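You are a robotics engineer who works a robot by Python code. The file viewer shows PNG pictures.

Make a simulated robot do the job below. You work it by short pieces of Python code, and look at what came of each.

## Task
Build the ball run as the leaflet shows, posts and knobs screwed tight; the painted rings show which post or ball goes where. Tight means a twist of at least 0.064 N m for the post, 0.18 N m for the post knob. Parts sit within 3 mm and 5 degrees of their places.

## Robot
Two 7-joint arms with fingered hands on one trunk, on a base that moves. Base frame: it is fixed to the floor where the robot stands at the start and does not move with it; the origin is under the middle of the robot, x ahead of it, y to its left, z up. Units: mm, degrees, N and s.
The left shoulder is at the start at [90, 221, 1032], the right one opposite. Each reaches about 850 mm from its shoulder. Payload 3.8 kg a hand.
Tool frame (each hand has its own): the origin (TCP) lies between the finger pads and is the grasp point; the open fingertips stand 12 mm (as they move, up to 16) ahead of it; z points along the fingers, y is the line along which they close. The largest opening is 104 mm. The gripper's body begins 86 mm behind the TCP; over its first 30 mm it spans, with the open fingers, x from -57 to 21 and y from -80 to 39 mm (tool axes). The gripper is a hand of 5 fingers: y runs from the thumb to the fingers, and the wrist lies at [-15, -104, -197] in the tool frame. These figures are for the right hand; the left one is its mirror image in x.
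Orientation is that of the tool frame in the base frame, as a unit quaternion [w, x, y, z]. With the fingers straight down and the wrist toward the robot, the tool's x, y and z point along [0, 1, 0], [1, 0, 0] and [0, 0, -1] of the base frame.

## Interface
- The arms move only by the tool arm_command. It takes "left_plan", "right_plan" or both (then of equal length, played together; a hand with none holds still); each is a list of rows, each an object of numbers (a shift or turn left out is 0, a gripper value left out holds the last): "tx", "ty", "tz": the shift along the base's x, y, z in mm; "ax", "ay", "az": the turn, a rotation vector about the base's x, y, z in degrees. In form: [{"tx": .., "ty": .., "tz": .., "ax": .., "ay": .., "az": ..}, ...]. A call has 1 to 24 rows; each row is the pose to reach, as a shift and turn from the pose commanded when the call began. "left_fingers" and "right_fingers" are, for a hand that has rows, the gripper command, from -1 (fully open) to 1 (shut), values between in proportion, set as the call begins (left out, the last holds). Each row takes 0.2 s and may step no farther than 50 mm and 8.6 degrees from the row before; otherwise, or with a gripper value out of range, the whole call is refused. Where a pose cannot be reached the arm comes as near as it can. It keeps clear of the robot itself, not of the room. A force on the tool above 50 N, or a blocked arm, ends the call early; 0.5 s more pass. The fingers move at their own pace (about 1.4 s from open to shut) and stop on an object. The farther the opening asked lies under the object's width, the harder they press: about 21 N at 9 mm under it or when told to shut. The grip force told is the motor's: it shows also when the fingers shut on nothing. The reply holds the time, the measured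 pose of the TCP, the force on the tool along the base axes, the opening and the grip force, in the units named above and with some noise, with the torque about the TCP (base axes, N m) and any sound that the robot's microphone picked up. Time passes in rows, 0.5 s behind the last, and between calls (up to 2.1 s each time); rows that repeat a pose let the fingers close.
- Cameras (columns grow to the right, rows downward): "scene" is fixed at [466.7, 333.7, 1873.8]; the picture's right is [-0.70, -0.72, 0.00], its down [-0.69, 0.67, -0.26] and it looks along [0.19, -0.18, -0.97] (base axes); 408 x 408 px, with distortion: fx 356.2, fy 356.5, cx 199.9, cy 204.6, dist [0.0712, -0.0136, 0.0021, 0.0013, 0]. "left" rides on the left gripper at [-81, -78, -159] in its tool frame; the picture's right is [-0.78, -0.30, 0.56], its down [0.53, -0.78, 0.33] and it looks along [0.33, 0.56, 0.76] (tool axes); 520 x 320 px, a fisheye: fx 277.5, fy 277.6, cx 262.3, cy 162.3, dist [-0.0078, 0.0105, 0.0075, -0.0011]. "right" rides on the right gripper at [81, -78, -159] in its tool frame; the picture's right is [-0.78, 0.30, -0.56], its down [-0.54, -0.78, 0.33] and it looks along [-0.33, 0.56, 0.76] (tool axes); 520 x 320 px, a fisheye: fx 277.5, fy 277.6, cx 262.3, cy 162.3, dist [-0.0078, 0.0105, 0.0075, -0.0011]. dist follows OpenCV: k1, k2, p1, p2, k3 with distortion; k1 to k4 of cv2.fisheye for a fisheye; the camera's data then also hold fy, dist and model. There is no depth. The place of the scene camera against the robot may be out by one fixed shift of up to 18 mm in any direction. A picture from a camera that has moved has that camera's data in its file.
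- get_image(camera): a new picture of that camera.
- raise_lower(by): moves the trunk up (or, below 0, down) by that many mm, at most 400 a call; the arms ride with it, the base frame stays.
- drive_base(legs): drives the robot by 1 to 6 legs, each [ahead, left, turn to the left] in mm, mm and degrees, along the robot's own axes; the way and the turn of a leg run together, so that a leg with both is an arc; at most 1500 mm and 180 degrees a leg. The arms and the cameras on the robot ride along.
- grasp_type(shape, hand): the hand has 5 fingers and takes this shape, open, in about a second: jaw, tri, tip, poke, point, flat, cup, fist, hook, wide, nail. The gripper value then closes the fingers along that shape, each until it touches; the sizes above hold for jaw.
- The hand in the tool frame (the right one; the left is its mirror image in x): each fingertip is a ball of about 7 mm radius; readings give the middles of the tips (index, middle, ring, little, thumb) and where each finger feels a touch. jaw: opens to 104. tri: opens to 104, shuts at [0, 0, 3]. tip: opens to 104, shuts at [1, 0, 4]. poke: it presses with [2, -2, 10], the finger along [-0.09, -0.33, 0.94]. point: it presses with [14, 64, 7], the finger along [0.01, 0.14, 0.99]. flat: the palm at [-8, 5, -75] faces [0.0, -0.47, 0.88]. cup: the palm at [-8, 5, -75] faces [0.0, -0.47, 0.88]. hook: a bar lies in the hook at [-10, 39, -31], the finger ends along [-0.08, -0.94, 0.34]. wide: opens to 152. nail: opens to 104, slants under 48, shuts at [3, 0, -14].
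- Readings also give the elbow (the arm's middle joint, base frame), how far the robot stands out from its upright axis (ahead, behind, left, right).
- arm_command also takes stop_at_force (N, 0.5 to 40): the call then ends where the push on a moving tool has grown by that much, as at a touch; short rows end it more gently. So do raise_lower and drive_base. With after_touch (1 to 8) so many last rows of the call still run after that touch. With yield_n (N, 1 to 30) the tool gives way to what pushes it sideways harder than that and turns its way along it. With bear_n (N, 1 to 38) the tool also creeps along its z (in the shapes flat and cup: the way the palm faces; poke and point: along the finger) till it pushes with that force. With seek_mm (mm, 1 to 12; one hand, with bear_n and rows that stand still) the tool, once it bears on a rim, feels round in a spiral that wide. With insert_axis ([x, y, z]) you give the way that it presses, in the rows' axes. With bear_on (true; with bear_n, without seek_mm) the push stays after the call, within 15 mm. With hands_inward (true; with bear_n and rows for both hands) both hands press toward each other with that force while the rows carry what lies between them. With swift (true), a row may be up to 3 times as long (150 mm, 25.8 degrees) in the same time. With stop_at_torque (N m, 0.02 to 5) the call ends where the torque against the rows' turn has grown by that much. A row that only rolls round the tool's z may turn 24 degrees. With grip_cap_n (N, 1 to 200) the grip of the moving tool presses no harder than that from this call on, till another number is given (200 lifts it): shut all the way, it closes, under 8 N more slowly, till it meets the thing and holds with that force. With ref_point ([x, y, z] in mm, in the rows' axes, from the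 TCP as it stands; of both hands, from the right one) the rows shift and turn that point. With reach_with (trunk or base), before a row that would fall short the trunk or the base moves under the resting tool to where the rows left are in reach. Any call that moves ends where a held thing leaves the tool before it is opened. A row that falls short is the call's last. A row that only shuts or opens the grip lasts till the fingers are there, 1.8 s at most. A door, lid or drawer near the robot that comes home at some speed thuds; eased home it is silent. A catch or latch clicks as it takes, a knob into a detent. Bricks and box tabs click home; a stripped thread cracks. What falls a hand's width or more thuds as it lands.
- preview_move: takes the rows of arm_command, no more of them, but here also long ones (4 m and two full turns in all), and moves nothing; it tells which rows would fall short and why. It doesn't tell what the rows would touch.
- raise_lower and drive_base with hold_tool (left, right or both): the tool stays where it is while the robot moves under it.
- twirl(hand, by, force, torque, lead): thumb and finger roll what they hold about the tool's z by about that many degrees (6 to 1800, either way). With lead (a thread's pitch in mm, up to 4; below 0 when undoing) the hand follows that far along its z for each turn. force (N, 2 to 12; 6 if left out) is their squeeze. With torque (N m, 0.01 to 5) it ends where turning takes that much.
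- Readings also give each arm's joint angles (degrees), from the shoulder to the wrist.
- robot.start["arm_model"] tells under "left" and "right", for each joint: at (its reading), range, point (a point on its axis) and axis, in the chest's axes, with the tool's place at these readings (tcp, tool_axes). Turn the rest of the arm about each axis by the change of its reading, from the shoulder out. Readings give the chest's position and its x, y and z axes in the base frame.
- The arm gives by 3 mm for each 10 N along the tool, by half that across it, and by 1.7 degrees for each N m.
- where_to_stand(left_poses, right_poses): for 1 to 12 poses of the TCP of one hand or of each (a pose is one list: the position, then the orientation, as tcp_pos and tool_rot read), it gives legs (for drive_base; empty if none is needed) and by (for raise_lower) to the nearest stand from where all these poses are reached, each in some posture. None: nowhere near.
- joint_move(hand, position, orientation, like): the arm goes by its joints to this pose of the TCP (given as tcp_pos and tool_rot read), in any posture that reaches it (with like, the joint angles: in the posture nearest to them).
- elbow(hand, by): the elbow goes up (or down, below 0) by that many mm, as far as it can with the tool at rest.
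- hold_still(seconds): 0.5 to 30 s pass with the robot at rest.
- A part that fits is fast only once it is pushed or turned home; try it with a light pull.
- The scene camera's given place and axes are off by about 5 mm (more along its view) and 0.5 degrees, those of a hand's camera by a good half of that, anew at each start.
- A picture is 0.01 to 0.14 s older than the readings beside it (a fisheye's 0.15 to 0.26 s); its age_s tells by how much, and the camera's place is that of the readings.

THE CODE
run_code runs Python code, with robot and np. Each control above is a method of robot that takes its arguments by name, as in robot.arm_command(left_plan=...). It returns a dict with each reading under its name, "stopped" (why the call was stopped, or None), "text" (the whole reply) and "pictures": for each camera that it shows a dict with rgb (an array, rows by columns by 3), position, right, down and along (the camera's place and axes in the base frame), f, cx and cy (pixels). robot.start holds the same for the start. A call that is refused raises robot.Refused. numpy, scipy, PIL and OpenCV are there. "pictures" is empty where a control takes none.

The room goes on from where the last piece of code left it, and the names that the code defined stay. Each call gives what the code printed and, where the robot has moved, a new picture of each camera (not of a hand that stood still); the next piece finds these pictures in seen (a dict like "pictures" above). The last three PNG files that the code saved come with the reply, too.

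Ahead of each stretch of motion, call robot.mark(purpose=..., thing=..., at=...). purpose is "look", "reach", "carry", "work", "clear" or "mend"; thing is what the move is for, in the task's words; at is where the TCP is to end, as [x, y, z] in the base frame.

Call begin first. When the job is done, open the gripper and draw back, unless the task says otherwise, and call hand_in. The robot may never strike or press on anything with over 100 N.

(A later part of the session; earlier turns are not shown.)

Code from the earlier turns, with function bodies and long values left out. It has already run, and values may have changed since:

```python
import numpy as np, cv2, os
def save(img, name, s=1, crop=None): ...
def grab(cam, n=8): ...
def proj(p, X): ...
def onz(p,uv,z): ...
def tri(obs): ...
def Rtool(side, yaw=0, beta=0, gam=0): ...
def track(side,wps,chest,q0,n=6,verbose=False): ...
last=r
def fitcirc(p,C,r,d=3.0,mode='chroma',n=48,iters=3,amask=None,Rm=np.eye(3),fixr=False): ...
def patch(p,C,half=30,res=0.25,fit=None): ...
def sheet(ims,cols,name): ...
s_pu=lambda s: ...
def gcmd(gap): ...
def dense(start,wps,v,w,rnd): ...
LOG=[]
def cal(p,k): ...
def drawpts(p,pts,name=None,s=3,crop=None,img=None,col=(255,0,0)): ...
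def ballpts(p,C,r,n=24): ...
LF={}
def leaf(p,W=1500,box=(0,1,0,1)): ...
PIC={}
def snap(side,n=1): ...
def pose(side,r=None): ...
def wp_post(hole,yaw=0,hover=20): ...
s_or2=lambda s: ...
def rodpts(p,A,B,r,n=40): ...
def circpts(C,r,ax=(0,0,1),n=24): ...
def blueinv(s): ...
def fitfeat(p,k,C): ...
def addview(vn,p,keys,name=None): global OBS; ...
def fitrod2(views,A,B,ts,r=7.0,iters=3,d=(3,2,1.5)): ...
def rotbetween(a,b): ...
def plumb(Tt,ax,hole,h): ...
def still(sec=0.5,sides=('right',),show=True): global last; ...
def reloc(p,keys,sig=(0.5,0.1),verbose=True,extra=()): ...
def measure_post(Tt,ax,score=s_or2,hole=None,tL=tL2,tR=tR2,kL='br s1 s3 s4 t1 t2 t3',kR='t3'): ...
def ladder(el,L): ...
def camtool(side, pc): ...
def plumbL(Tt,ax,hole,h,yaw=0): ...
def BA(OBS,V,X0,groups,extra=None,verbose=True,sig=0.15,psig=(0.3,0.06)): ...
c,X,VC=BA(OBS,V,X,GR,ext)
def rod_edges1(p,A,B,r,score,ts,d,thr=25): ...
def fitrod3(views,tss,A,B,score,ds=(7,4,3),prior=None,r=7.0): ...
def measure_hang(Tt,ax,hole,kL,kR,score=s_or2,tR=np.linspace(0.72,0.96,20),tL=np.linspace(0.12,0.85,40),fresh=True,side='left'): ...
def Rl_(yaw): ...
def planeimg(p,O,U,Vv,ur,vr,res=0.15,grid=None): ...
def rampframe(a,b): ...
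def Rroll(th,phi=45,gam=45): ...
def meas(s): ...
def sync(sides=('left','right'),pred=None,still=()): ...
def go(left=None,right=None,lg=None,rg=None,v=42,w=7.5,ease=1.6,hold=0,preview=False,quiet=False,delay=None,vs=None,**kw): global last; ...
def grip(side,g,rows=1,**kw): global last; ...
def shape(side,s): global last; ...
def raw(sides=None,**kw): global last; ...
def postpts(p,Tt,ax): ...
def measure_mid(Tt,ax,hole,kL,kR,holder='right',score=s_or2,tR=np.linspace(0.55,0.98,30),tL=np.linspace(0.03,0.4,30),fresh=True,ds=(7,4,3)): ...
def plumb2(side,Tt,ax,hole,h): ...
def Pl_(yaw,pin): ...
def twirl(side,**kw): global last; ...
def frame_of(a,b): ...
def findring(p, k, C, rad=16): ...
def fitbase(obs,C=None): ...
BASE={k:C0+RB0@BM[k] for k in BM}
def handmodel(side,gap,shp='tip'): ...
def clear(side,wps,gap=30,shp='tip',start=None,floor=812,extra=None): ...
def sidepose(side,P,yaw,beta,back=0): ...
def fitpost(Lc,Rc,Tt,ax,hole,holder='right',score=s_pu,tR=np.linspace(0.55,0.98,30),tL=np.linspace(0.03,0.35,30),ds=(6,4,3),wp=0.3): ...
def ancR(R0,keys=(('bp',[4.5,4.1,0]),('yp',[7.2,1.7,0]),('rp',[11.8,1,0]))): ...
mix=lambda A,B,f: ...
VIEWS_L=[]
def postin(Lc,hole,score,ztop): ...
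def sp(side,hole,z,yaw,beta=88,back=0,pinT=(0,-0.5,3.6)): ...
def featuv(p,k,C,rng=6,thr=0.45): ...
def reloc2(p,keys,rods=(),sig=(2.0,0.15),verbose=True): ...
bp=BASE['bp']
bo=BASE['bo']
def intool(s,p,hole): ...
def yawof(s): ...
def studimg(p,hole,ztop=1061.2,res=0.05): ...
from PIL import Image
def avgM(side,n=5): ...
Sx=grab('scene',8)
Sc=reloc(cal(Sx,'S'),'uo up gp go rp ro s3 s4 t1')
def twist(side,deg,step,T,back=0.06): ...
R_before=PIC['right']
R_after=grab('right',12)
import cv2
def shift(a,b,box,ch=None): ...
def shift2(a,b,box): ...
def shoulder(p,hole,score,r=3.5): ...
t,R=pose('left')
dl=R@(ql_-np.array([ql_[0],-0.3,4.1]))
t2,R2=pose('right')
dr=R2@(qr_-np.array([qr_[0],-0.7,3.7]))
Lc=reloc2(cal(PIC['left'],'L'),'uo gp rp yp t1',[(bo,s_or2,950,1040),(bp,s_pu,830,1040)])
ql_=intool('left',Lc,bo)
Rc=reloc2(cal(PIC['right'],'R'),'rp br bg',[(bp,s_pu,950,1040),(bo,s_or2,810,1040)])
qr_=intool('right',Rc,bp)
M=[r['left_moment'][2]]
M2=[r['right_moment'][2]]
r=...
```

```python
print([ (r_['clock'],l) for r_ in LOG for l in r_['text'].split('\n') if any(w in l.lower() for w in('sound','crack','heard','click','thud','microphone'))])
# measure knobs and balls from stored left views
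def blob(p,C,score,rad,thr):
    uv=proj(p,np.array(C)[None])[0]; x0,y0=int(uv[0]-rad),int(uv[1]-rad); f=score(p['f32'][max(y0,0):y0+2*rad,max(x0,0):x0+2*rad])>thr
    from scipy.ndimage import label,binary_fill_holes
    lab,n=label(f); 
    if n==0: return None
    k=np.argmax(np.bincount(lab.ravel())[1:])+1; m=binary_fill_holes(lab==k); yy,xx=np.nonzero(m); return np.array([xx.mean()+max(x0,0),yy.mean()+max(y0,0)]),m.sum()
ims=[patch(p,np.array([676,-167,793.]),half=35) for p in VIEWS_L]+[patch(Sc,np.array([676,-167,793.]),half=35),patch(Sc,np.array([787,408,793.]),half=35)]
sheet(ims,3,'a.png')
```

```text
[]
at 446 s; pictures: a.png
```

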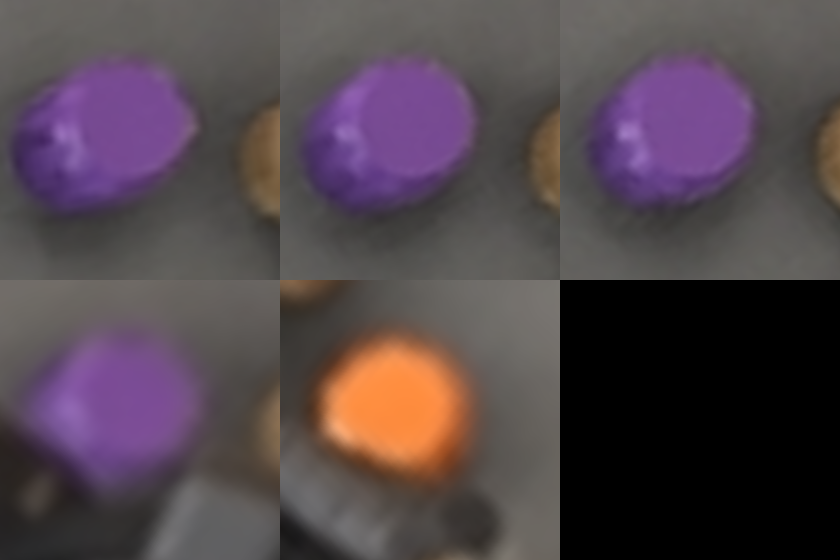

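```python
MAT=765.5
OB={}
def cyl(c,r,z0,z1): return ('c',np.array(c[:2],float),r,z0,z1)
def box(a,b,w,z0,z1,ext=0):
    a=np.array(a[:2],float);b=np.array(b[:2],float); L=np.linalg.norm(b-a); return ('b',(a+b)/2,(b-a)/L,L/2+ext,w/2,z0,z1)
def setbase():
    c0,R0_=frame_of(BASE['bo'],BASE['bp']); P=lambda x,y:c0+R0_@np.array([x,y,0.])
    OB['base']=box(P(-45,-178),P(-45,178),168,MAT,787.3); OB['tray']=box(P(0,-121),P(0,121),54,MAT,803)
    OB['bo']=cyl(BASE['bo'],7,787,1061.5); OB['bp']=cyl(BASE['bp'],7,787,1061.5)
setbase()
for k in 't1 t2 t3 s1 s2 s3 s4 s5'.split(): OB[k]=cyl(X[k],15.6,MAT,X[k][2])
for k,(a,b) in dict(blue=('uo','up'),green=('go','gp'),yellow=('yo','yp'),red=('ro','rp')).items(): OB[k]=box(X[a],X[b],49,MAT,795.6,20)
OB['ko']=cyl([790,408],17,MAT,793); OB['kp']=cyl([681,-166],17,MAT,793)
for k,c in dict(y=(551,7),b=(548,-57),r=(546,-122),g=(543,-186)).items(): OB['ball_'+k]=cyl(c,18,MAT,812)
OB['rack']=box((552,35),(542,-214),42,MAT,782)
OB['rail1']=box((775,150),(885,146),10,MAT,792); OB['rail2']=box((780,305),(890,300),10,MAT,792)
OB['rimR']=box((500,-243),(900,-259),14,MAT,786); OB['rimL']=box((530,628),(925,612),14,MAT,786)
def sdf(o,W):
    if o[0]=='c': dr=np.linalg.norm(W[...,:2]-o[1],axis=-1)-o[2]; dz=W[...,2]-o[4]; dz=np.maximum(dz,o[3]-W[...,2])
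    else:
        d=W[...,:2]-o[1]; u=np.abs(d@o[2])-o[3]; v=np.abs(d@np.array([-o[2][1],o[2][0]]))-o[4]
        dr=np.hypot(np.maximum(u,0),np.maximum(v,0))+np.minimum(np.maximum(u,v),0); dz=np.maximum(W[...,2]-o[6],o[5]-W[...,2])
    return np.hypot(np.maximum(dr,0),np.maximum(dz,0))+np.minimum(np.maximum(dr,dz),0)
def hand2(side,gap,shp):
    g=gap/2+7; ix=0 if shp=='tip' else 8.5
    fing=lambda x,x2,dz=0:[(x,g,3.5+dz,7.5),(x+1,g*0.75+12,-5+dz,8),(x2,g/2+24,-14+dz,9),(x2+2,g*0.42+31,-26+dz,9),(x2+4,g/3+38,-38+dz,10)]
    S=[(0,-g,3,7.5),(0,-g-7,-11,9),(1.5,-g*0.75-17,-25,11),(3,-g/2-27,-40,13),(6,-42,-75,18),(10,35,-65,12)]+fing(ix,3+ix*0.6)
    S+=[(-35,15,-80,23),(-2,15,-80,23),(-35,-15,-105,23),(-2,-15,-105,23),(-15,-55,-132,38),(-15,-80,-165,42),(-15,-104,-197,55),(81,-78,-159,33),(45,-85,-170,15),(-49,28,-72,10)]
    S+=[(-9,12,-27,8),(-10,37,-30,9),(-9,-4,-47,7.5)] if shp=='tip' else fing(-9,-11)
    if shp=='jaw': S+=fing(-28,-29,-3)+fing(-43,-46,-18)
    else: S+=[(-26,8,-34,8),(-27,33,-35,9),(-40,6,-44,8),(-45,26,-45,9)]
    S=np.array(S,float)
    if side=='left': S[:,0]*=-1
    return S
def clr(side,wps,gap,shp,start=None,skip=(),extra=None,n=3,quiet=False):
    Ps,Qs=dense(start or pose(side),wps,42,7.5,0) if wps else (np.array([start[0]]),np.array([start[1]])); S=hand2(side,gap,shp)
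    if extra is not None: S=np.vstack([S,extra])
    idx=np.unique(np.r_[np.arange(0,len(Ps),4),len(Ps)-1]); W=Ps[idx,None,:]+np.einsum('nij,kj->nki',Qs[idx],S[:,:3]); out=[]
    nl=np.cross(LF['br']-LF['bl'],LF['tl']-LF['bl']); nl/=np.linalg.norm(nl); nl*=np.sign(nl[2])
    D={k:sdf(o,W) for k,o in OB.items() if k not in skip}; D['mat']=W[...,2]-MAT; D['leaflet']=(W-LF['bl'])@nl+np.maximum(np.abs(W[...,1]-92)-215,0)
    for k,d in D.items():
        d=d-S[:,3]; i,j=np.unravel_index(d.argmin(),d.shape); out.append((d.min(),k,i/max(len(W)-1,1),S[j,:3]))
    out.sort(key=lambda x:x[0])
    if not quiet: print(side,' | '.join(f'{k} {d:.0f} @{f:.2f} {p.round().astype(int).tolist()}' for d,k,f,p in out[:n]))
    return out
PINT={'tip':np.array([0,-0.8,3.4]),'tri':np.array([0,0.3,3.4])}
def gpose(side,C,yaw,beta,shp,gam=0):
    R=Rtool(side,yaw,beta,gam); return np.array(C,float)-R@PINT[shp],R
for side,k,shp in(('left','t2','tri'),('left','t1','tri'),('left','t3','tri'),('right','s1','tip'),('right','s2','tip'),('right','s3','tip'),('right','s4','tip'),('right','s5','tip')):
    row=[]
    for yaw in (-40,-20,0,20,40,60):
        P=gpose(side,X[k]-[0,0,11],yaw,32,shp); o=clr(side,[],46,shp,start=P,skip=(k,'mat'),quiet=True); row.append(f'{yaw}:{o[0][1]} {o[0][0]:.0f}')
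    print(side,k,' | '.join(row))
```

```text
left t2 -40:green 8 | -20:green 11 | 0:green 11 | 20:green 4 | 40:bo -11 | 60:bo -22
left t1 -40:green 12 | -20:green 11 | 0:green 11 | 20:green 8 | 40:green 3 | 60:bo -33
left t3 -40:green -5 | -20:green -2 | 0:green -2 | 20:green -9 | 40:green -10 | 60:green -12
right s1 -40:mat 12 | -20:mat 12 | 0:s3 1 | 20:s3 10 | 40:yellow 2 | 60:yellow -6
right s2 -40:mat 12 | -20:mat 12 | 0:kp 12 | 20:mat 12 | 40:mat 12 | 60:s3 9
right s3 -40:mat 12 | -20:s4 10 | 0:s4 -3 | 20:s4 6 | 40:mat 12 | 60:red 10
right s4 -40:red 11 | -20:red 3 | 0:red 0 | 20:red -2 | 40:red -2 | 60:red -2
right s5 -40:rimR -8 | -20:rimR -0 | 0:rimR 5 | 20:rimR -2 | 40:rimR -8 | 60:rimR -8
at 446 s; pictures: none, as the robot has not moved
```

```python
def chest(): return (np.array(last['chest position']),np.array(last['chest axes']).T)
def qq(s): return np.array(last[s+'_joint angles'])
tl,Rl0=pose('left'); tr,Rr0=pose('right')
hz=lambda R:(lambda v:v/np.linalg.norm(v))(R[:,2]*[1,1,0])
GL=gpose('left',X['t2']-[0,0,12],-15,32,'tri'); GR=gpose('right',X['s1']-[0,0,11],-20,32,'tip')
wl=[(tl-hz(Rl0)*42,Rl0),(GL[0]+[-8,0,75],mix(Rl0,GL[1],0.7)),(GL[0]+[0,0,36],GL[1])]
wr=[(tr-hz(Rr0)*42,Rr0),(GR[0]+[-10,5,85],mix(Rr0,GR[1],0.7)),(GR[0]+[0,0,38],GR[1])]
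clr('left',wl+[GL],46,'tri',skip=('t2',)); clr('right',wr+[GR],46,'tip',skip=('s1',))
o=track('left',wl+[GL],chest(),qq('left'),verbose=True); o=track('right',wr+[GR],chest(),qq('right'),verbose=True)
r=go(left=wl,right=wr,preview=True)
```

```text
left green 10 @1.00 [45, 26, -45] | ko 13 @1.00 [-8, 30, 4] | bo 15 @0.01 [9, 30, 4]
right mat 12 @1.00 [0, 30, 4] | bp 15 @0.00 [0, 30, 4] | s3 16 @1.00 [-27, 33, -35]
    left [691. 422. 932.]  [ 50.  30.  -7.  53. 117. -96.   2.] 0.0 19 [380. 558. 929.]
    left [734. 454. 875.]  [ 52.  42. -19.  66.  97. -77.  -5.] 0.0 38 [365. 600. 957.]
    left [742. 454. 836.]  [ 48.  46. -25.  78.  86. -65.  -1.] 0.0 50 [346. 615. 955.]
    left [742. 454. 800.]  [ 46.  44. -25.  75.  85. -63.  -5.] 0.0 52 [343. 607. 943.]
    right [651.  63. 929.]  [ 15.  67. -30. 122. 101.   7.  45.] 0.0 22 [ 235. -293.  976.]
    right [695.   6. 873.]  [ 152.   65. -147.  127.  164.   22.  -19.] 315.8 0 [ 305. -289. 1192.]
    right [705.   1. 826.]  [ 149.   49. -147.  128.  164.   33.  -23.] 386.9 0 [ 354. -241. 1235.]
    right [705.   1. 788.]  [ 138.   46. -147.  120.  164.   31.  -16.] 304.6 0 [ 385. -229. 1212.]
11 rows; right hand would fall short: row 7, 8, 9, 10, 11 (row 7: joint 3, 5 at its end (1 is at the shoulder); short by 14.0 mm and 6.0 degrees; another posture of the arm reaches the last pose; with reach_with the robot looks for a place from which the rows are in reach)
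at 446 s; pictures: scene
```

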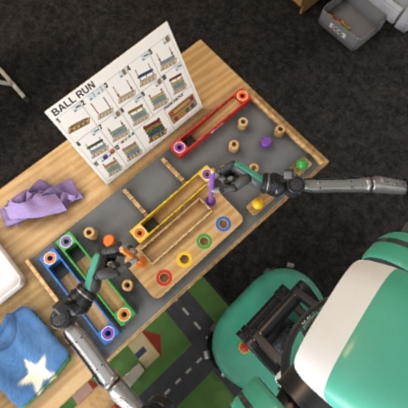

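```python
GR=gpose('right',X['s1']-[0,0,11],20,32,'tip')
wr=[(tr-hz(Rr0)*25,Rtool('right',-6,88)),(np.array([678,45,922.]),Rtool('right',16,82)),(GR[0]+[-3,5,85],Rtool('right',22,50)),(GR[0]+[0,0,38],GR[1])]
clr('right',wr+[GR],46,'tip',skip=('s1',),n=4)
o=track('right',wr+[GR],chest(),qq('right'),verbose=True)
r=go(left=wl+[GL],right=wr+[GR],preview=True)
```

```text
right s3 10 @1.00 [-45, 26, -45] | yellow 12 @0.98 [0, 30, 4] | mat 12 @1.00 [0, 30, 4] | bp 14 @0.01 [0, 30, 4]
    right [655.  79. 929.]  [  9.  37.  -7. 115.  99. -31.  30.] 0.0 29 [ 221. -202.  865.]
    right [678.  45. 922.]  [ 29.  28.  -1.  88. 104. -71.  15.] 0.0 44 [ 310. -163.  865.]
    right [703.   7. 873.]  [ 43.  40. -17.  83.  94. -73.   4.] 0.0 42 [ 346. -210.  923.]
    right [706.   2. 826.]  [ 43.  46. -27.  91.  82. -63.   7.] 0.0 52 [ 335. -230.  936.]
    right [706.   2. 788.]  [ 41.  45. -29.  88.  82. -60.   3.] 0.0 55 [ 330. -226.  927.]
14 rows; every row is in reach
at 446 s; pictures: scene
```

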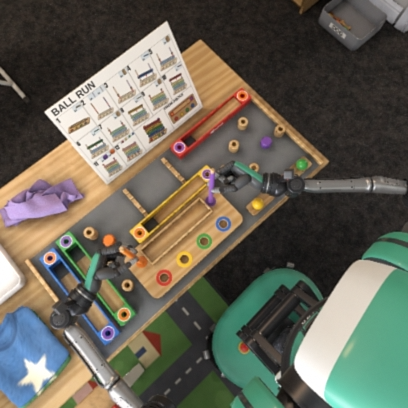

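```python
robot.mark(purpose='reach',thing='tall spacer',at=[float(x) for x in GL[0]])
r=go(left=wl,right=wr,lg=gcmd(46),rg=gcmd(46),delay={'left':2,'right':2},hold=1,grip_cap_n=8)
snap('left',3); snap('right',3); save(PIC['left']['rgb'],'l.png',s=2); save(PIC['right']['rgb'],'r.png',s=2)
```

```text
stopped: None | clock 450.7
  left [744.1, 454.5, 836.3] [0.168, 0.762, 0.586, -0.219] F [-0.3, -0.2, 0.0] M [0.0, 0.01, -0.02] gap 45.9 grip 0.1 
     q [54.8, 52.7, -39.6, 77.4, 95.5, -58.3, -0.8] elbow [352.0, 641.5, 981.6]
  right [707.0, 3.9, 827.3] [-0.225, 0.551, 0.787, 0.16] F [-1.4, -0.4, 0.2] M [0.01, -0.01, -0.01] gap 46.9 grip 0.0 
     q [53.5, 55.6, -45.5, 91.0, 92.7, -53.0, 7.2] elbow [344.4, -247.0, 982.4]
   > left joints allow a turn about the tool's z of: [60.0, -130.0]
   > right joints allow a turn about the tool's z of: [160.0, -80.0]
  at left [743.35 454.25 836.26] err [ 0.92  0.56 -0.09] [-0.01  0.04  0.07]
  at right [707.05   2.81 826.84] err [0.64 0.93 0.44] [ 0.08 -0.1  -0.04]
at 451 s; pictures: scene, right, left, l.png, r.png
```

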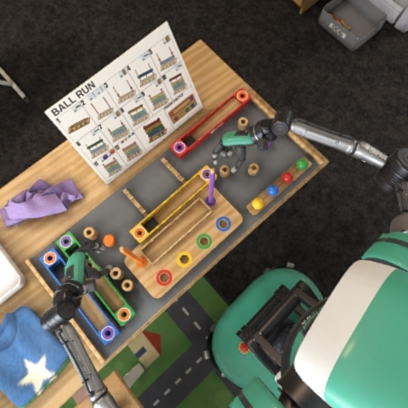

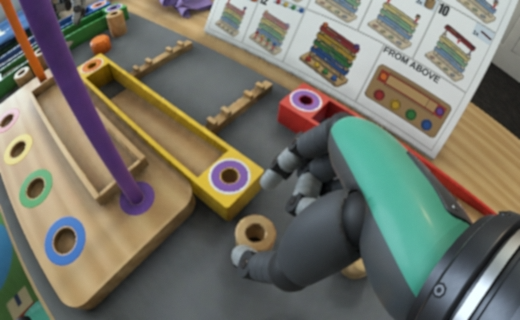

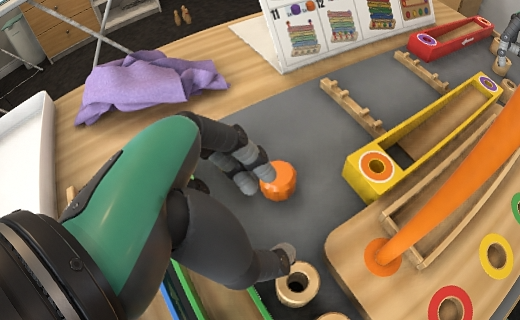

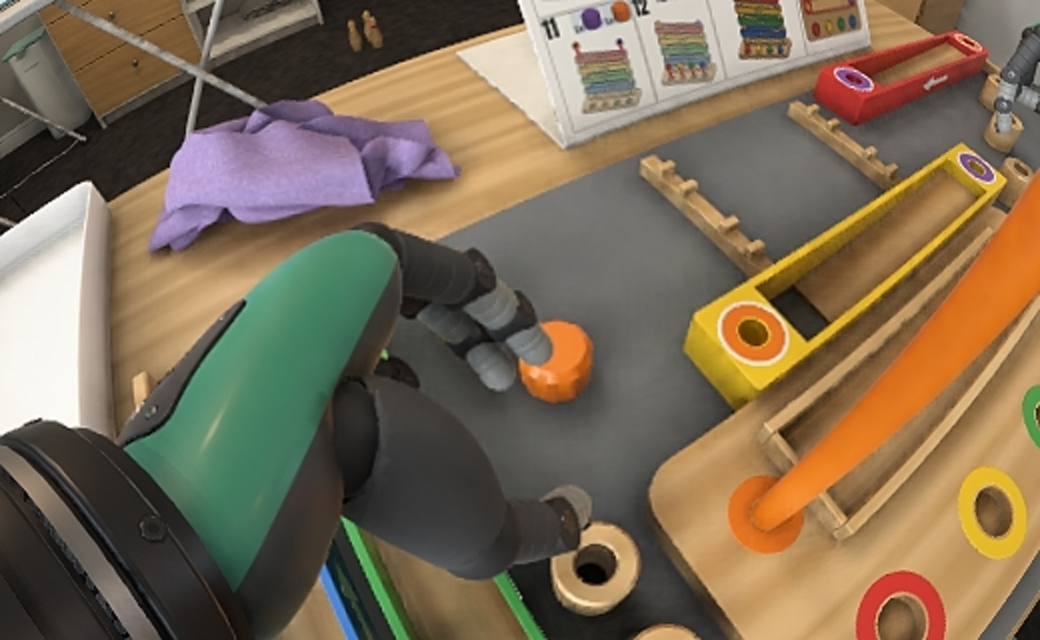

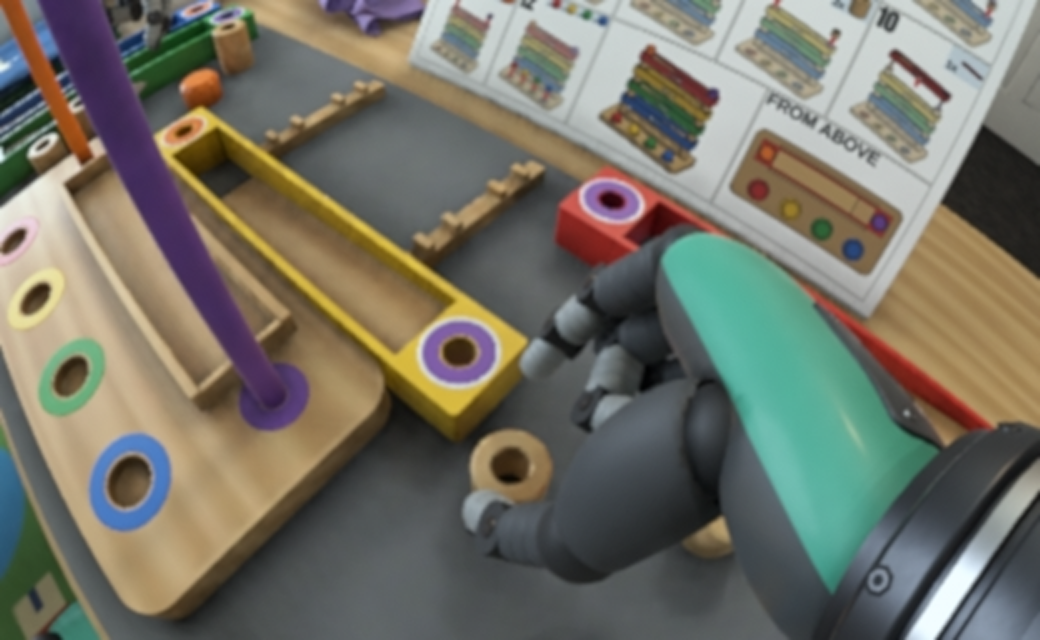

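```python
def scene(keys='uo up gp go rp ro s4 s5 t1',rings='bg bb br'):
    global Sx,Sc,bo,bp
    Sx=grab('scene',8); Sc=reloc(cal(Sx,'S'),keys,verbose=False)
    if rings:
        fitbase([(Sc,rings)]); bo,bp=BASE['bo'],BASE['bp']; setbase()
        for k in ('bo','bp','br','bg','bb'): X[k]=BASE[k].copy()
    return Sc
scene()
for k in('yo','yp'):
    f=fitfeat(Sc,k,X[k]); print(k,f['C']-X[k],f['res']); X[k]=np.r_[f['C'][:2],795.6]
Lc=reloc2(cal(PIC['left'],'L'),'t2 yo yp rp bo',[(bo,s_or2,800,880)]); Rc=reloc2(cal(PIC['right'],'R'),'s1 yp rp bb bg bp',[(bp,s_pu,800,900)])
OFF={s:camtool(s,p)[0]-pose(s)[0] for s,p in(('left',Lc),('right',Rc))}; print(OFF)
LK=[Lc]
r=go(left=[(GL[0]-OFF['left'],GL[1])],right=[(GR[0]-OFF['right'],GR[1])],v=16,hold=1,quiet=True)
r=raw(left_plan=[dict(tx=0)]*2,right_plan=[dict(tx=0)]*2,left_fingers=1.0,right_fingers=1.0); print(r['left_fingertips'],r['right_fingertips'])
snap('left',3); snap('right',3); save(np.hstack([PIC['left']['rgb'][130:290,190:370],PIC['right']['rgb'][130:290,170:350]]),'a.png',s=4)
```

```text
bg [0.03 1.13] 0.11 48
   bb [-0.38  1.05] 0.1 48
   br [0.42 1.22] 0.21 48
base moved [ 0.06  0.88 -0.18] rms 0.04 bo [672.07 386.89 787.24] bp [663.77 107.06 787.26] yaw -1.7
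yo [ 0.16 -0.05  0.  ] 0.1912154548832632
yp [0.01 0.13 0.  ] 0.36255564649853333
reloc2 ['yo', 'yp', 'rp', 'bo'] [56] x [-0.12  0.48  0.26  0.23 -0.    0.09 -0.07] rms 1.28 px [0.03 0.06 0.05 0.24]
reloc2 ['s1', 'yp', 'rp', 'bb', 'bg', 'bp'] [58] x [ 0.16  0.37 -0.06  0.15 -0.1  -0.03 -0.18] rms 1.26 px [0.13 0.53 0.12 0.13 0.06 0.08]
{'left': array([ 1.07,  0.41, -0.29]), 'right': array([0.77, 0.55, 0.23])}
stopped: None | clock 454.4
  left [740.8, 453.5, 800.7] [0.168, 0.762, 0.586, -0.219] F [0.8, 0.5, -0.6] M [0.02, 0.0, -0.01] gap 0.2 grip 7.5 
     q [51.7, 51.1, -39.7, 75.3, 95.5, -55.6, -4.1] elbow [346.7, 638.9, 970.9]
  right [707.0, 3.6, 789.6] [-0.226, 0.551, 0.787, 0.161] F [-0.7, 0.5, -0.1] M [-0.03, 0.02, -0.03] gap 26.3 grip 7.8 
     q [50.2, 53.8, -45.9, 88.0, 92.7, -50.1, 3.1] elbow [340.3, -243.9, 968.5]
   > left_mean force: [0.09, 0.11, 0.13]
   > right_mean force: [-0.01, -0.14, 0.08]
   > right_touch: [[1.2, 12.5, 3.7], -, -, -, [0.1, -16.0, 3.0]]
   > left joints allow a turn about the tool's z of: [50.0, -130.0]
   > right joints allow a turn about the tool's z of: [150.0, -80.0]
  at left [740.68 453.66 801.16]
  at right [706.66   3.06 789.64]
[[-9.2, 3.1, 4.7], [7.8, 2.1, 4.1], [24.2, -7.8, -56.0], [35.8, -8.4, -62.7], [0.1, -6.0, 3.3]] [[1.8, 17.6, 5.2], [-8.5, -3.2, -58.2], [-24.9, -6.5, -65.0], [-37.3, -8.0, -69.8], [-0.2, -22.3, 3.0]]
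at 454 s; pictures: scene, right, left, a.png
```

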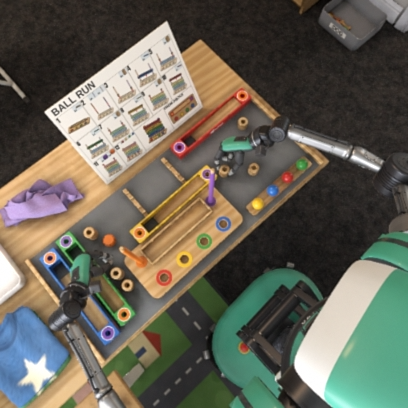

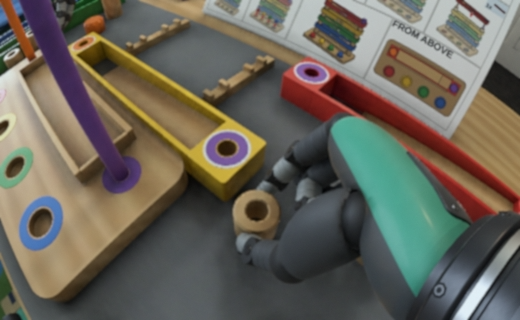

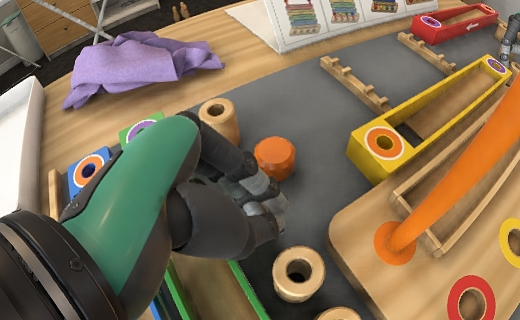

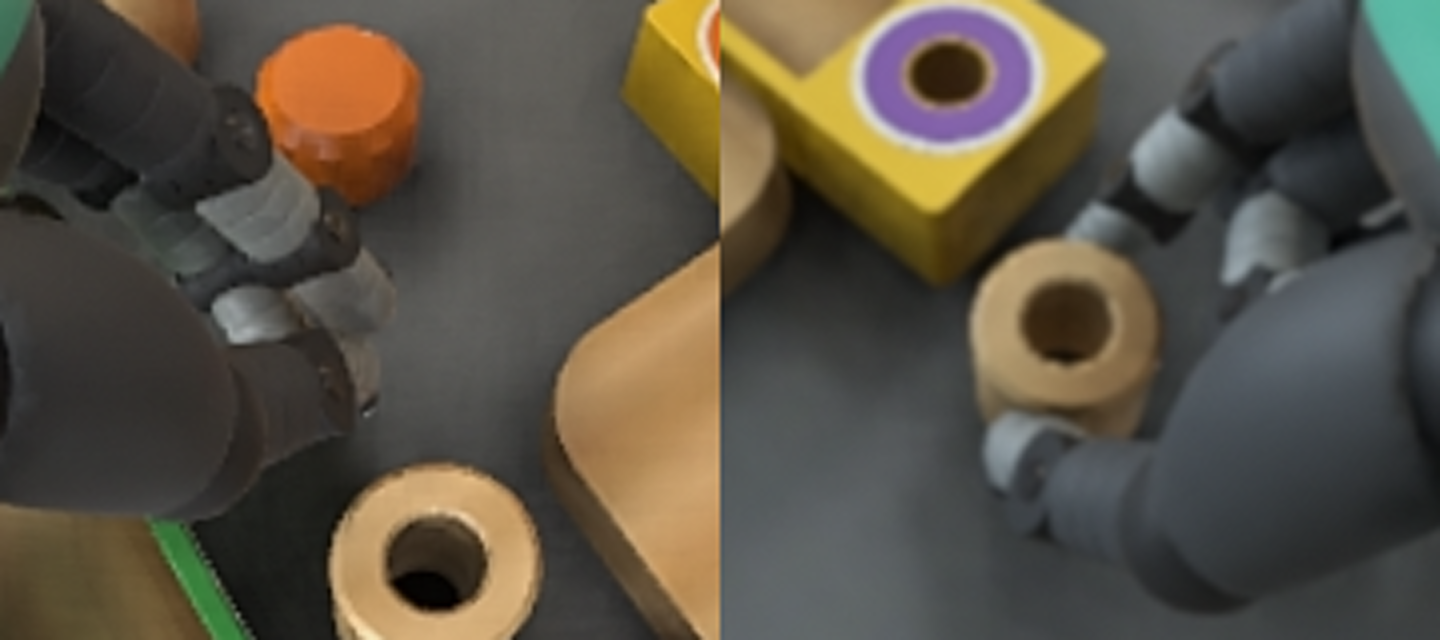

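```python
print(proj(Sc,X['t2'][None]),proj(Sc,X['t3'][None]))
ims=[];seen_c=[]
for r_ in LOG:
    if r_['clock']>360 and 'scene' in r_.get('pictures',{}):
        im=np.ascontiguousarray(np.array(Image.fromarray(r_['pictures']['scene']['rgb'][225:305,70:150]).resize((240,240),Image.BICUBIC))); cv2.putText(im,str(r_['clock']),(4,16),0,0.55,(255,255,0),2); ims.append(im)
print(len(ims)); ims=ims[::max(1,len(ims)//18)][-20:]+[ims[-3]]+ims[-2:]
sheet(ims[-24:],6,'a.png')
```

```text
[[107.32 259.  ]] [[126.61 284.69]]
0
Traceback (most recent call last):
  File "code137", line 7, in <module>
    print(len(ims)); ims=ims[::max(1,len(ims)//18)][-20:]+[ims[-3]]+ims[-2:]
                                                           ~~~^^^^
IndexError: list index out of range
at 454 s; pictures: none, as the robot has not moved
```

```python
print([(r_['clock'],list(r_.get('pictures',{}).keys())) for r_ in LOG[-12:]])
Sx=grab('scene',8); Sc=reloc(cal(Sx,'S'),'uo up gp go rp ro s4 s5 t1')
Lc=reloc2(cal(PIC['left'],'L'),'t1 yo yp rp bo',[(bo,s_or2,800,880)])
print(onz(Lc,[299,270],809.5),onz(Lc,[299,270],796.5),onz(Sc,[116.5,272.5],809.5),onz(Sc,[116.5,272.5],796.5))
Rb2=cal(R_before,'R')
pts=np.vstack([circpts(X[k],15.5) for k in('t1','t2','t3')])
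a1=drawpts(Rb2,pts,'a.png',8,(190,130,290,270),col=(0,255,255))
drawpts(Lc,pts,'b.png',3,(100,60,420,320),col=(0,255,255))
drawpts(Sc,pts,'c.png',10,(70,210,160,310),col=(0,255,255))
```

```text
[(433.4, []), (435.0, []), (435.5, []), (436.0, []), (436.5, []), (440.5, []), (444.8, []), (445.3, []), (445.8, []), (450.7, []), (451.8, []), (454.4, [])]
reloc ['uo', 'up', 'gp', 'go', 'rp', 'ro', 's4', 't1'] before [-0.09  0.02] x [ 0.02 -0.02  0.03  0.01  0.01 -0.03] rms 0.04
reloc2 ['t1', 'yo', 'yp', 'rp', 'bo'] [60] x [-0.75 -0.49  0.92  0.06  0.05  0.01 -0.1 ] rms 1.35 px [0.1  0.12 0.08 0.02 0.02]
[695.74 459.95 809.5 ] [697.5  457.66 796.5 ] [693.87 457.73 809.5 ] [696.7  459.23 796.5 ]
at 454 s; pictures: a.png, b.png, c.png
```

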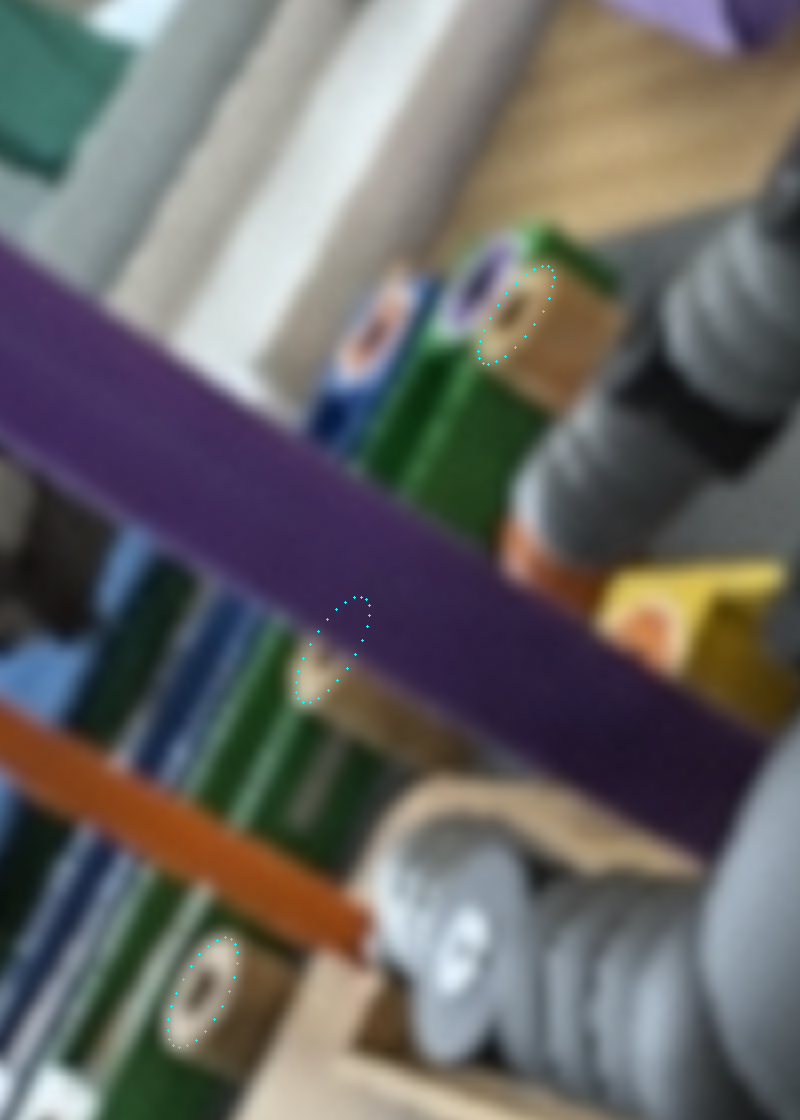

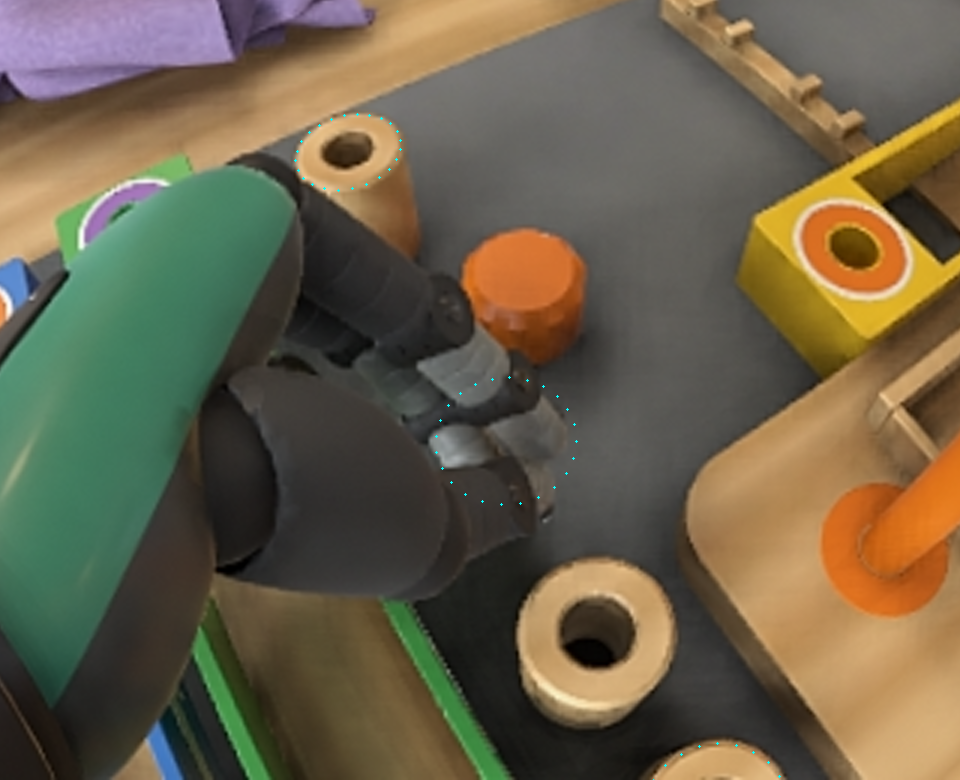

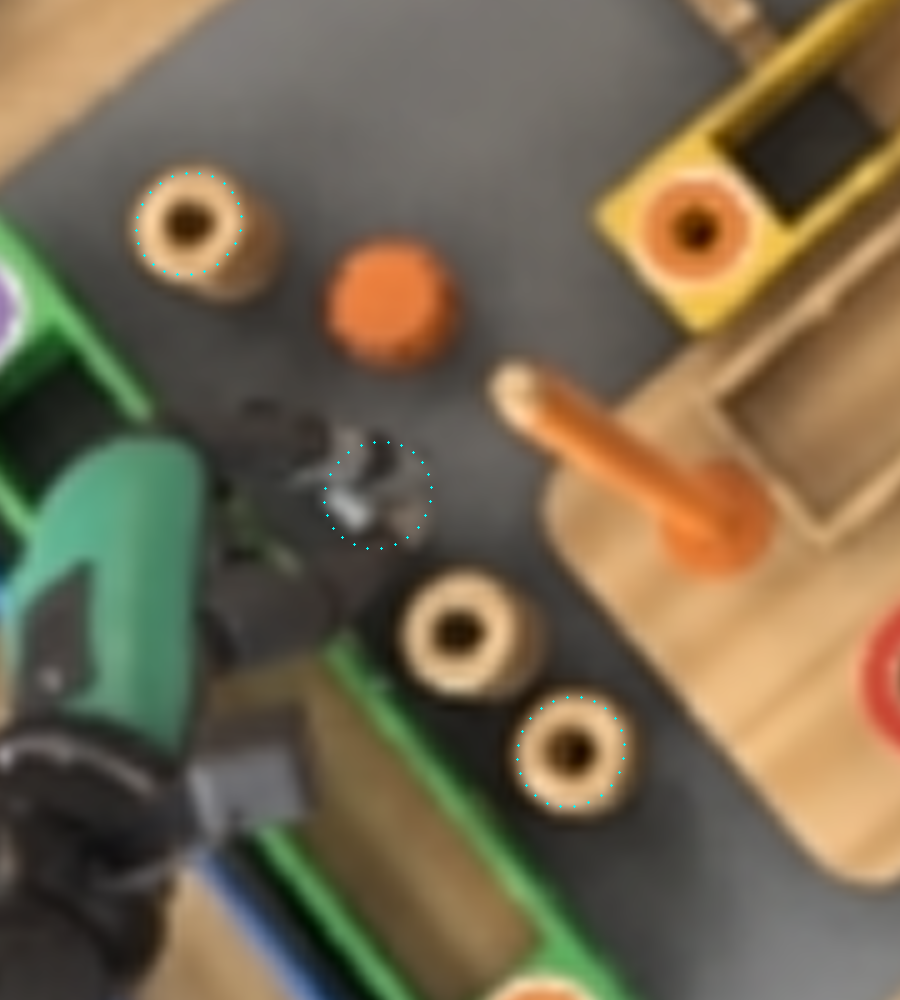

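```python
f=fitcirc(Lc,np.array([695.7,459.9,809.5]),7.5,3,'dark'); print(f)
f2=fitcirc(Sc,np.array([695.7,459.9,809.5]),7.5,4,'dark'); print(f2)
print(tri([(Lc,f['uv']),(Sc,f2['uv'])]))
old=X['t2'].copy()
pts=np.vstack([circpts(old,15.5),circpts(np.array([695.7,459.9,809.5]),15.5)])
drawpts(cal(R_after,'R'),pts,'a.png',8,(190,130,290,270),col=(0,255,255))
clr('left',wl,46,'tri',start=(tl,Rl0),n=4)
for y in (3,-15,-36): clr('left',[],20,'tri',start=sp('left',bo,930,y),n=3,skip=('bo',))
for l in LOG[-3]['text'].split('\n'): print(l)
```

```text
{'C': array([695.69, 460.26, 809.5 ]), 'r': np.float64(7.634631767532411), 'res': np.float64(0.10097708247851855), 'n': 48, 'uv': array([298.62, 270.35])}
{'C': array([695.68, 460.79, 809.5 ]), 'r': np.float64(6.958680667497368), 'res': np.float64(0.2051957877319932), 'n': 48, 'uv': array([115.28, 272.8 ])}
(array([695.39, 460.58, 811.17]), [array([0. , 0.1]), array([-0., -0.])])
left bo 15 @0.01 [9, 30, 4] | t2 17 @1.00 [9, 30, 4] | ko 39 @1.00 [9, 30, 4] | green 41 @1.00 [0, -30, 3]
left t2 71 @0.00 [49, 28, -72] | blue 72 @0.00 [15, -104, -197] | green 78 @0.00 [15, -104, -197]
left t2 65 @0.00 [49, 28, -72] | blue 71 @0.00 [15, -104, -197] | green 80 @0.00 [35, -15, -105]
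left t2 64 @0.00 [49, 28, -72] | blue 72 @0.00 [15, -104, -197] | green 80 @0.00 [35, -15, -105]
clock: 450.7
left_tcp_pos: [744.1, 454.5, 836.3]
left_tool_rot: [0.168, 0.762, 0.586, -0.219]
left_force: [-0.3, -0.2, 0.0]
left_moment: [0.0, 0.01, -0.02]
left_finger_gap: 45.9
left_grip_force: 0.1
left_shape: tri
left_fingertips: [[-8.8, 30.4, 4.0], [8.9, 29.9, 4.0], [24.8, -7.0, -54.2], [36.5, -9.2, -62.1], [0.0, -30.2, 3.1]]
left_joint angles: [54.8, 52.7, -39.6, 77.4, 95.5, -58.3, -0.8]
left_elbow: [352.0, 641.5, 981.6]
right_tcp_pos: [707.0, 3.9, 827.3]
right_tool_rot: [-0.225, 0.551, 0.787, 0.16]
right_force: [-1.4, -0.4, 0.2]
right_moment: [0.01, -0.01, -0.01]
right_finger_gap: 46.9
right_grip_force: 0.0
right_shape: tip
right_fingertips: [[0.1, 30.4, 4.1], [-8.1, -3.4, -46.9], [-24.8, -7.0, -55.6], [-36.0, -7.4, -60.3], [0.2, -30.6, 3.0]]
right_joint angles: [53.5, 55.6, -45.5, 91.0, 92.7, -53.0, 7.2]
right_elbow: [344.4, -247.0, 982.4]
left joints allow a turn about the tool's z of: [60.0, -130.0]
right joints allow a turn about the tool's z of: [160.0, -80.0]
trunk travel left (down, up): [-186.0, 271.0]
robot x, y, heading: [140.7, 200.1, 0.5]
stands out: [677.0, 387.0, 505.0, 534.0]
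chest position: [159.8, 190.3, 1112.4]
chest axes: [[0.9825, 0.0058, -0.1862], [-0.0044, 1.0, 0.0082], [0.1862, -0.0072, 0.9825]]
at 454 s; pictures: a.png
```

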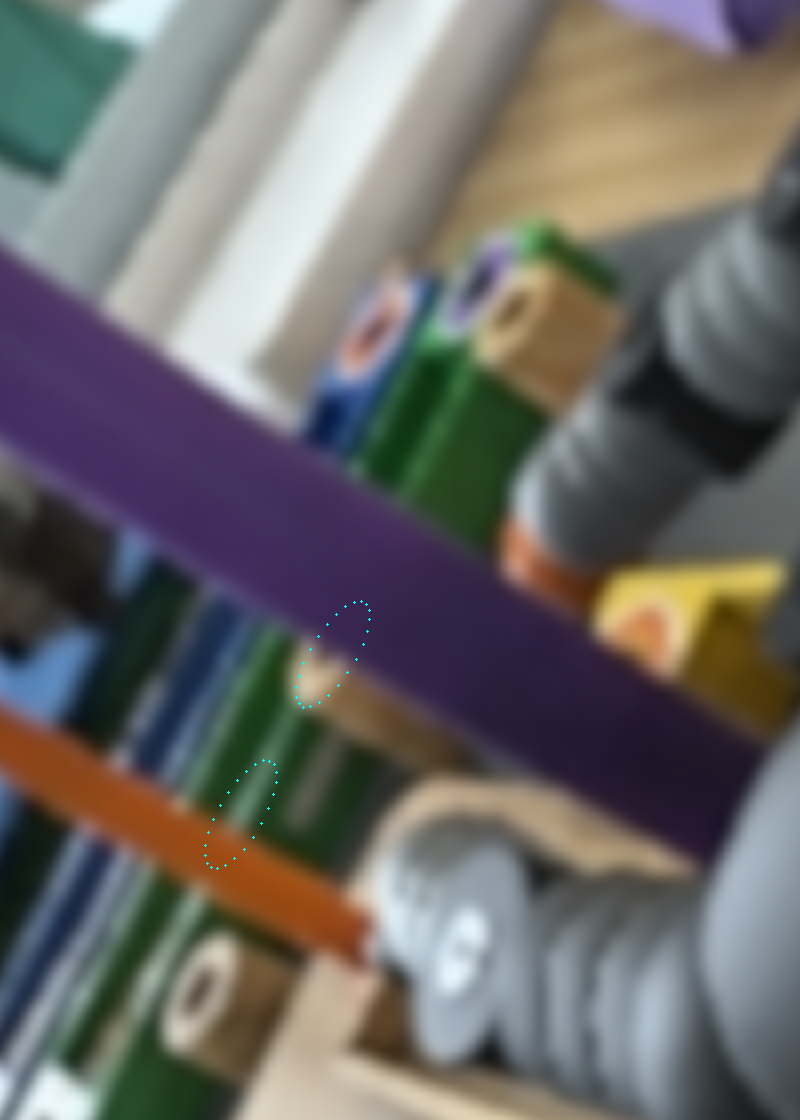

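```python
X['t2']=np.array([695.6,460.5,809.5]); OB['t2']=cyl(X['t2'],15.6,MAT,809.5)
for dep in (10,12):
  for gap in (40,44):
    row=[]
    for yaw in (-50,-40,-30,-20,0,20,30,40):
        P=gpose('left',X['t2']-[0,0,dep],yaw,32,'tri'); o=clr('left',[],gap,'tri',start=P,skip=('t2',),quiet=True); row.append(f'{yaw}:{o[0][1]} {o[0][0]:.1f}')
    print(dep,gap,' | '.join(row))
```

```text
10 40 -50:green 3.2 | -40:green 6.5 | -30:t3 3.7 | -20:t3 0.1 | 0:t3 -3.0 | 20:t3 -0.1 | 30:green -0.4 | 40:green -1.2
10 44 -50:green 1.9 | -40:green 5.3 | -30:t3 2.8 | -20:t3 -1.1 | 0:t3 -4.0 | 20:t3 -1.2 | 30:green -0.7 | 40:green -2.3
12 40 -50:green 2.6 | -40:green 5.5 | -30:t3 3.2 | -20:t3 -0.6 | 0:t3 -4.2 | 20:t3 -0.7 | 30:green -2.1 | 40:green -3.2
12 44 -50:green 1.2 | -40:green 4.8 | -30:t3 2.3 | -20:t3 -1.9 | 0:t3 -5.8 | 20:t3 -2.1 | 30:green -2.5 | 40:green -3.2
at 454 s; pictures: none, as the robot has not moved
```

```python
GL=gpose('left',X['t2']-[0,0,10.5],-38,32,'tri'); t,R=pose('left')
wl=[(t+[-2,0,34],R),(GL[0]+[0,0,30]-OFF['left'],GL[1])]
clr('left',wl,41,'tri',n=4); clr('left',[GL],41,'tri',start=wl[-1],n=4)
robot.mark(purpose='mend',thing='tall spacer',at=[float(x) for x in GL[0]])
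r=go(left=wl,lg=gcmd(41),v=30,hold=1)
def findspacer(p,k,rng=5):
    f=fitcirc(p,X[k],7.5,4.5,'dark',fixr=True); f=f and fitcirc(p,f['C'],7.5,2.5,'dark')
    print(k,'seen off by',None if not f else ((f['C']-X[k]).round(1),round(f['r'],1),round(f['res'],2),f['n'])); return f
snap('left',3); Lc=reloc2(cal(PIC['left'],'L'),'t1 t3 yo yp rp bo',[(bo,s_or2,800,880)]); f=findspacer(Lc,'t2'); print(camtool('left',Lc)[0]-pose('left')[0])
drawpts(Lc,circpts(X['t2'],15.5),'a.png',3,(100,60,420,320),col=(0,255,255))
```

```text
left t2 -8 @0.00 [0, -34, -11] | green 11 @0.00 [45, 26, -45] | ko 17 @0.00 [-8, 28, 4] | mat 20 @0.00 [9, 28, 4]
left t2 5 @1.00 [0, -28, 3] | t3 7 @1.00 [0, -28, 3] | green 7 @1.00 [0, -28, 3] | base 14 @1.00 [-8, 28, 4]
stopped: None | clock 456.0
  left [697.2, 461.6, 832.9] [0.122, 0.865, 0.421, -0.246] F [0.4, -0.3, 0.7] M [0.0, -0.02, -0.02] gap 40.0 grip 0.0 
     q [55.9, 50.1, -37.2, 70.2, 104.5, -76.1, -25.4] elbow [360.7, 637.7, 979.0]
   > right_touch: [[1.3, 14.2, 4.1], -, -, -, [0.7, -15.9, 3.3]]
   > left joints allow a turn about the tool's z of: [50.0, -160.0]
  at left [695.81 461.81 832.15] err [ 0.41  0.12 -0.02] [-0.04 -0.17  0.01]
reloc2 ['t1', 't3', 'yo', 'bo'] [59] x [-1.34 -3.14 -1.89 -0.17 -0.37 -0.   -0.06] rms 1.69 px [1.96 0.81 1.21 0.46]
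t2 seen off by (array([ 1.2, -0. ,  0. ]), np.float64(7.8), np.float64(0.11), 48)
[2.06 0.77 2.72]
at 456 s; pictures: scene, left, a.png
```

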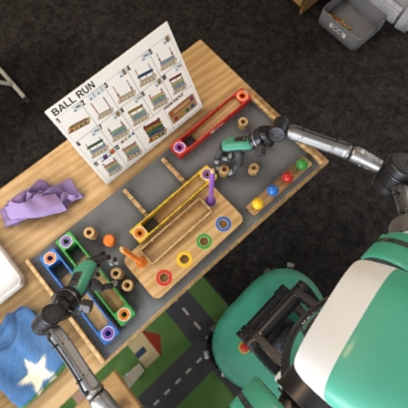

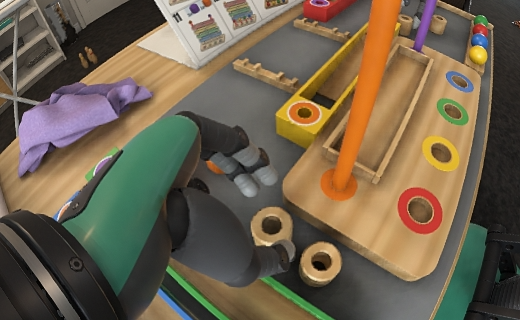

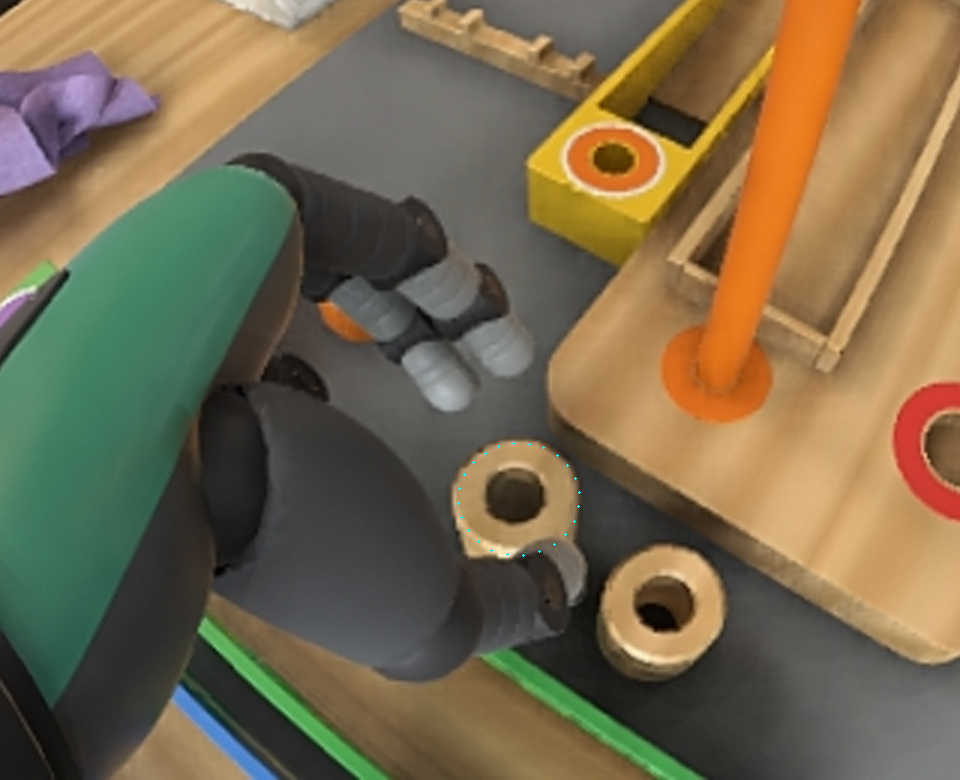

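```python
X['by']=BASE['by'].copy()
Lc=reloc2(cal(PIC['left'],'L'),'t3 yo br bg bb bo',[(bo,s_or2,800,900)]); f=findspacer(Lc,'t2'); OFF['left']=camtool('left',Lc)[0]-pose('left')[0]; print(OFF['left'])
if f and f['res']<0.3 and np.linalg.norm(f['C']-X['t2'])<3:
    X['t2']=f['C']; GL=gpose('left',X['t2']-[0,0,10.5],-38,32,'tri')
    r=go(left=[(GL[0]-OFF['left'],GL[1])],v=15,hold=1,quiet=True); print(r['left_force'])
    r=grip('left',1.0,rows=2)
    snap('left',3); save(PIC['left']['rgb'],'a.png',s=5,crop=(180,130,380,300))
```

```text
reloc2 ['t3', 'yo', 'br', 'bg', 'bb', 'bo'] [59] x [-0.4  -1.19  1.26 -0.01 -0.41 -0.52 -0.12] rms 1.27 px [0.12 0.09 0.15 0.13 0.28 0.08]
t2 seen off by (array([-0.1, -0.1,  0. ]), np.float64(7.7), np.float64(0.11), 48)
[ 1.71 -0.29 -0.82]
[-0.1, -0.3, -0.3]
stopped: None | clock 459.0
  left [693.3, 462.9, 802.2] [0.117, 0.866, 0.419, -0.249] F [-0.5, 0.5, 0.4] M [0.04, -0.01, -0.01] gap 24.0 grip 8.0 
     q [55.2, 49.1, -39.4, 67.6, 104.9, -74.4, -28.7] elbow [363.2, 632.4, 973.7]
   > left_mean force: [0.12, -0.15, 0.21]
   > left_touch: [[-7.2, 13.3, 3.2], [7.0, 14.2, 3.6], -, -, [1.5, -14.5, 1.3]]
   > right_mean force: [0.0, 0.19, -0.04]
   > right_touch: [[0.3, 14.1, 3.3], -, -, -, [0.9, -16.3, 2.9]]
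   > left joints allow a turn about the tool's z of: [40.0, -160.0]
   tips [[-8.5, 17.3, 4.3], [7.7, 18.6, 2.5], [23.4, -7.1, -61.5], [36.1, -8.4, -67.3], [-1.0, -20.4, 3.1]]
at 459 s; pictures: scene, left, a.png
```

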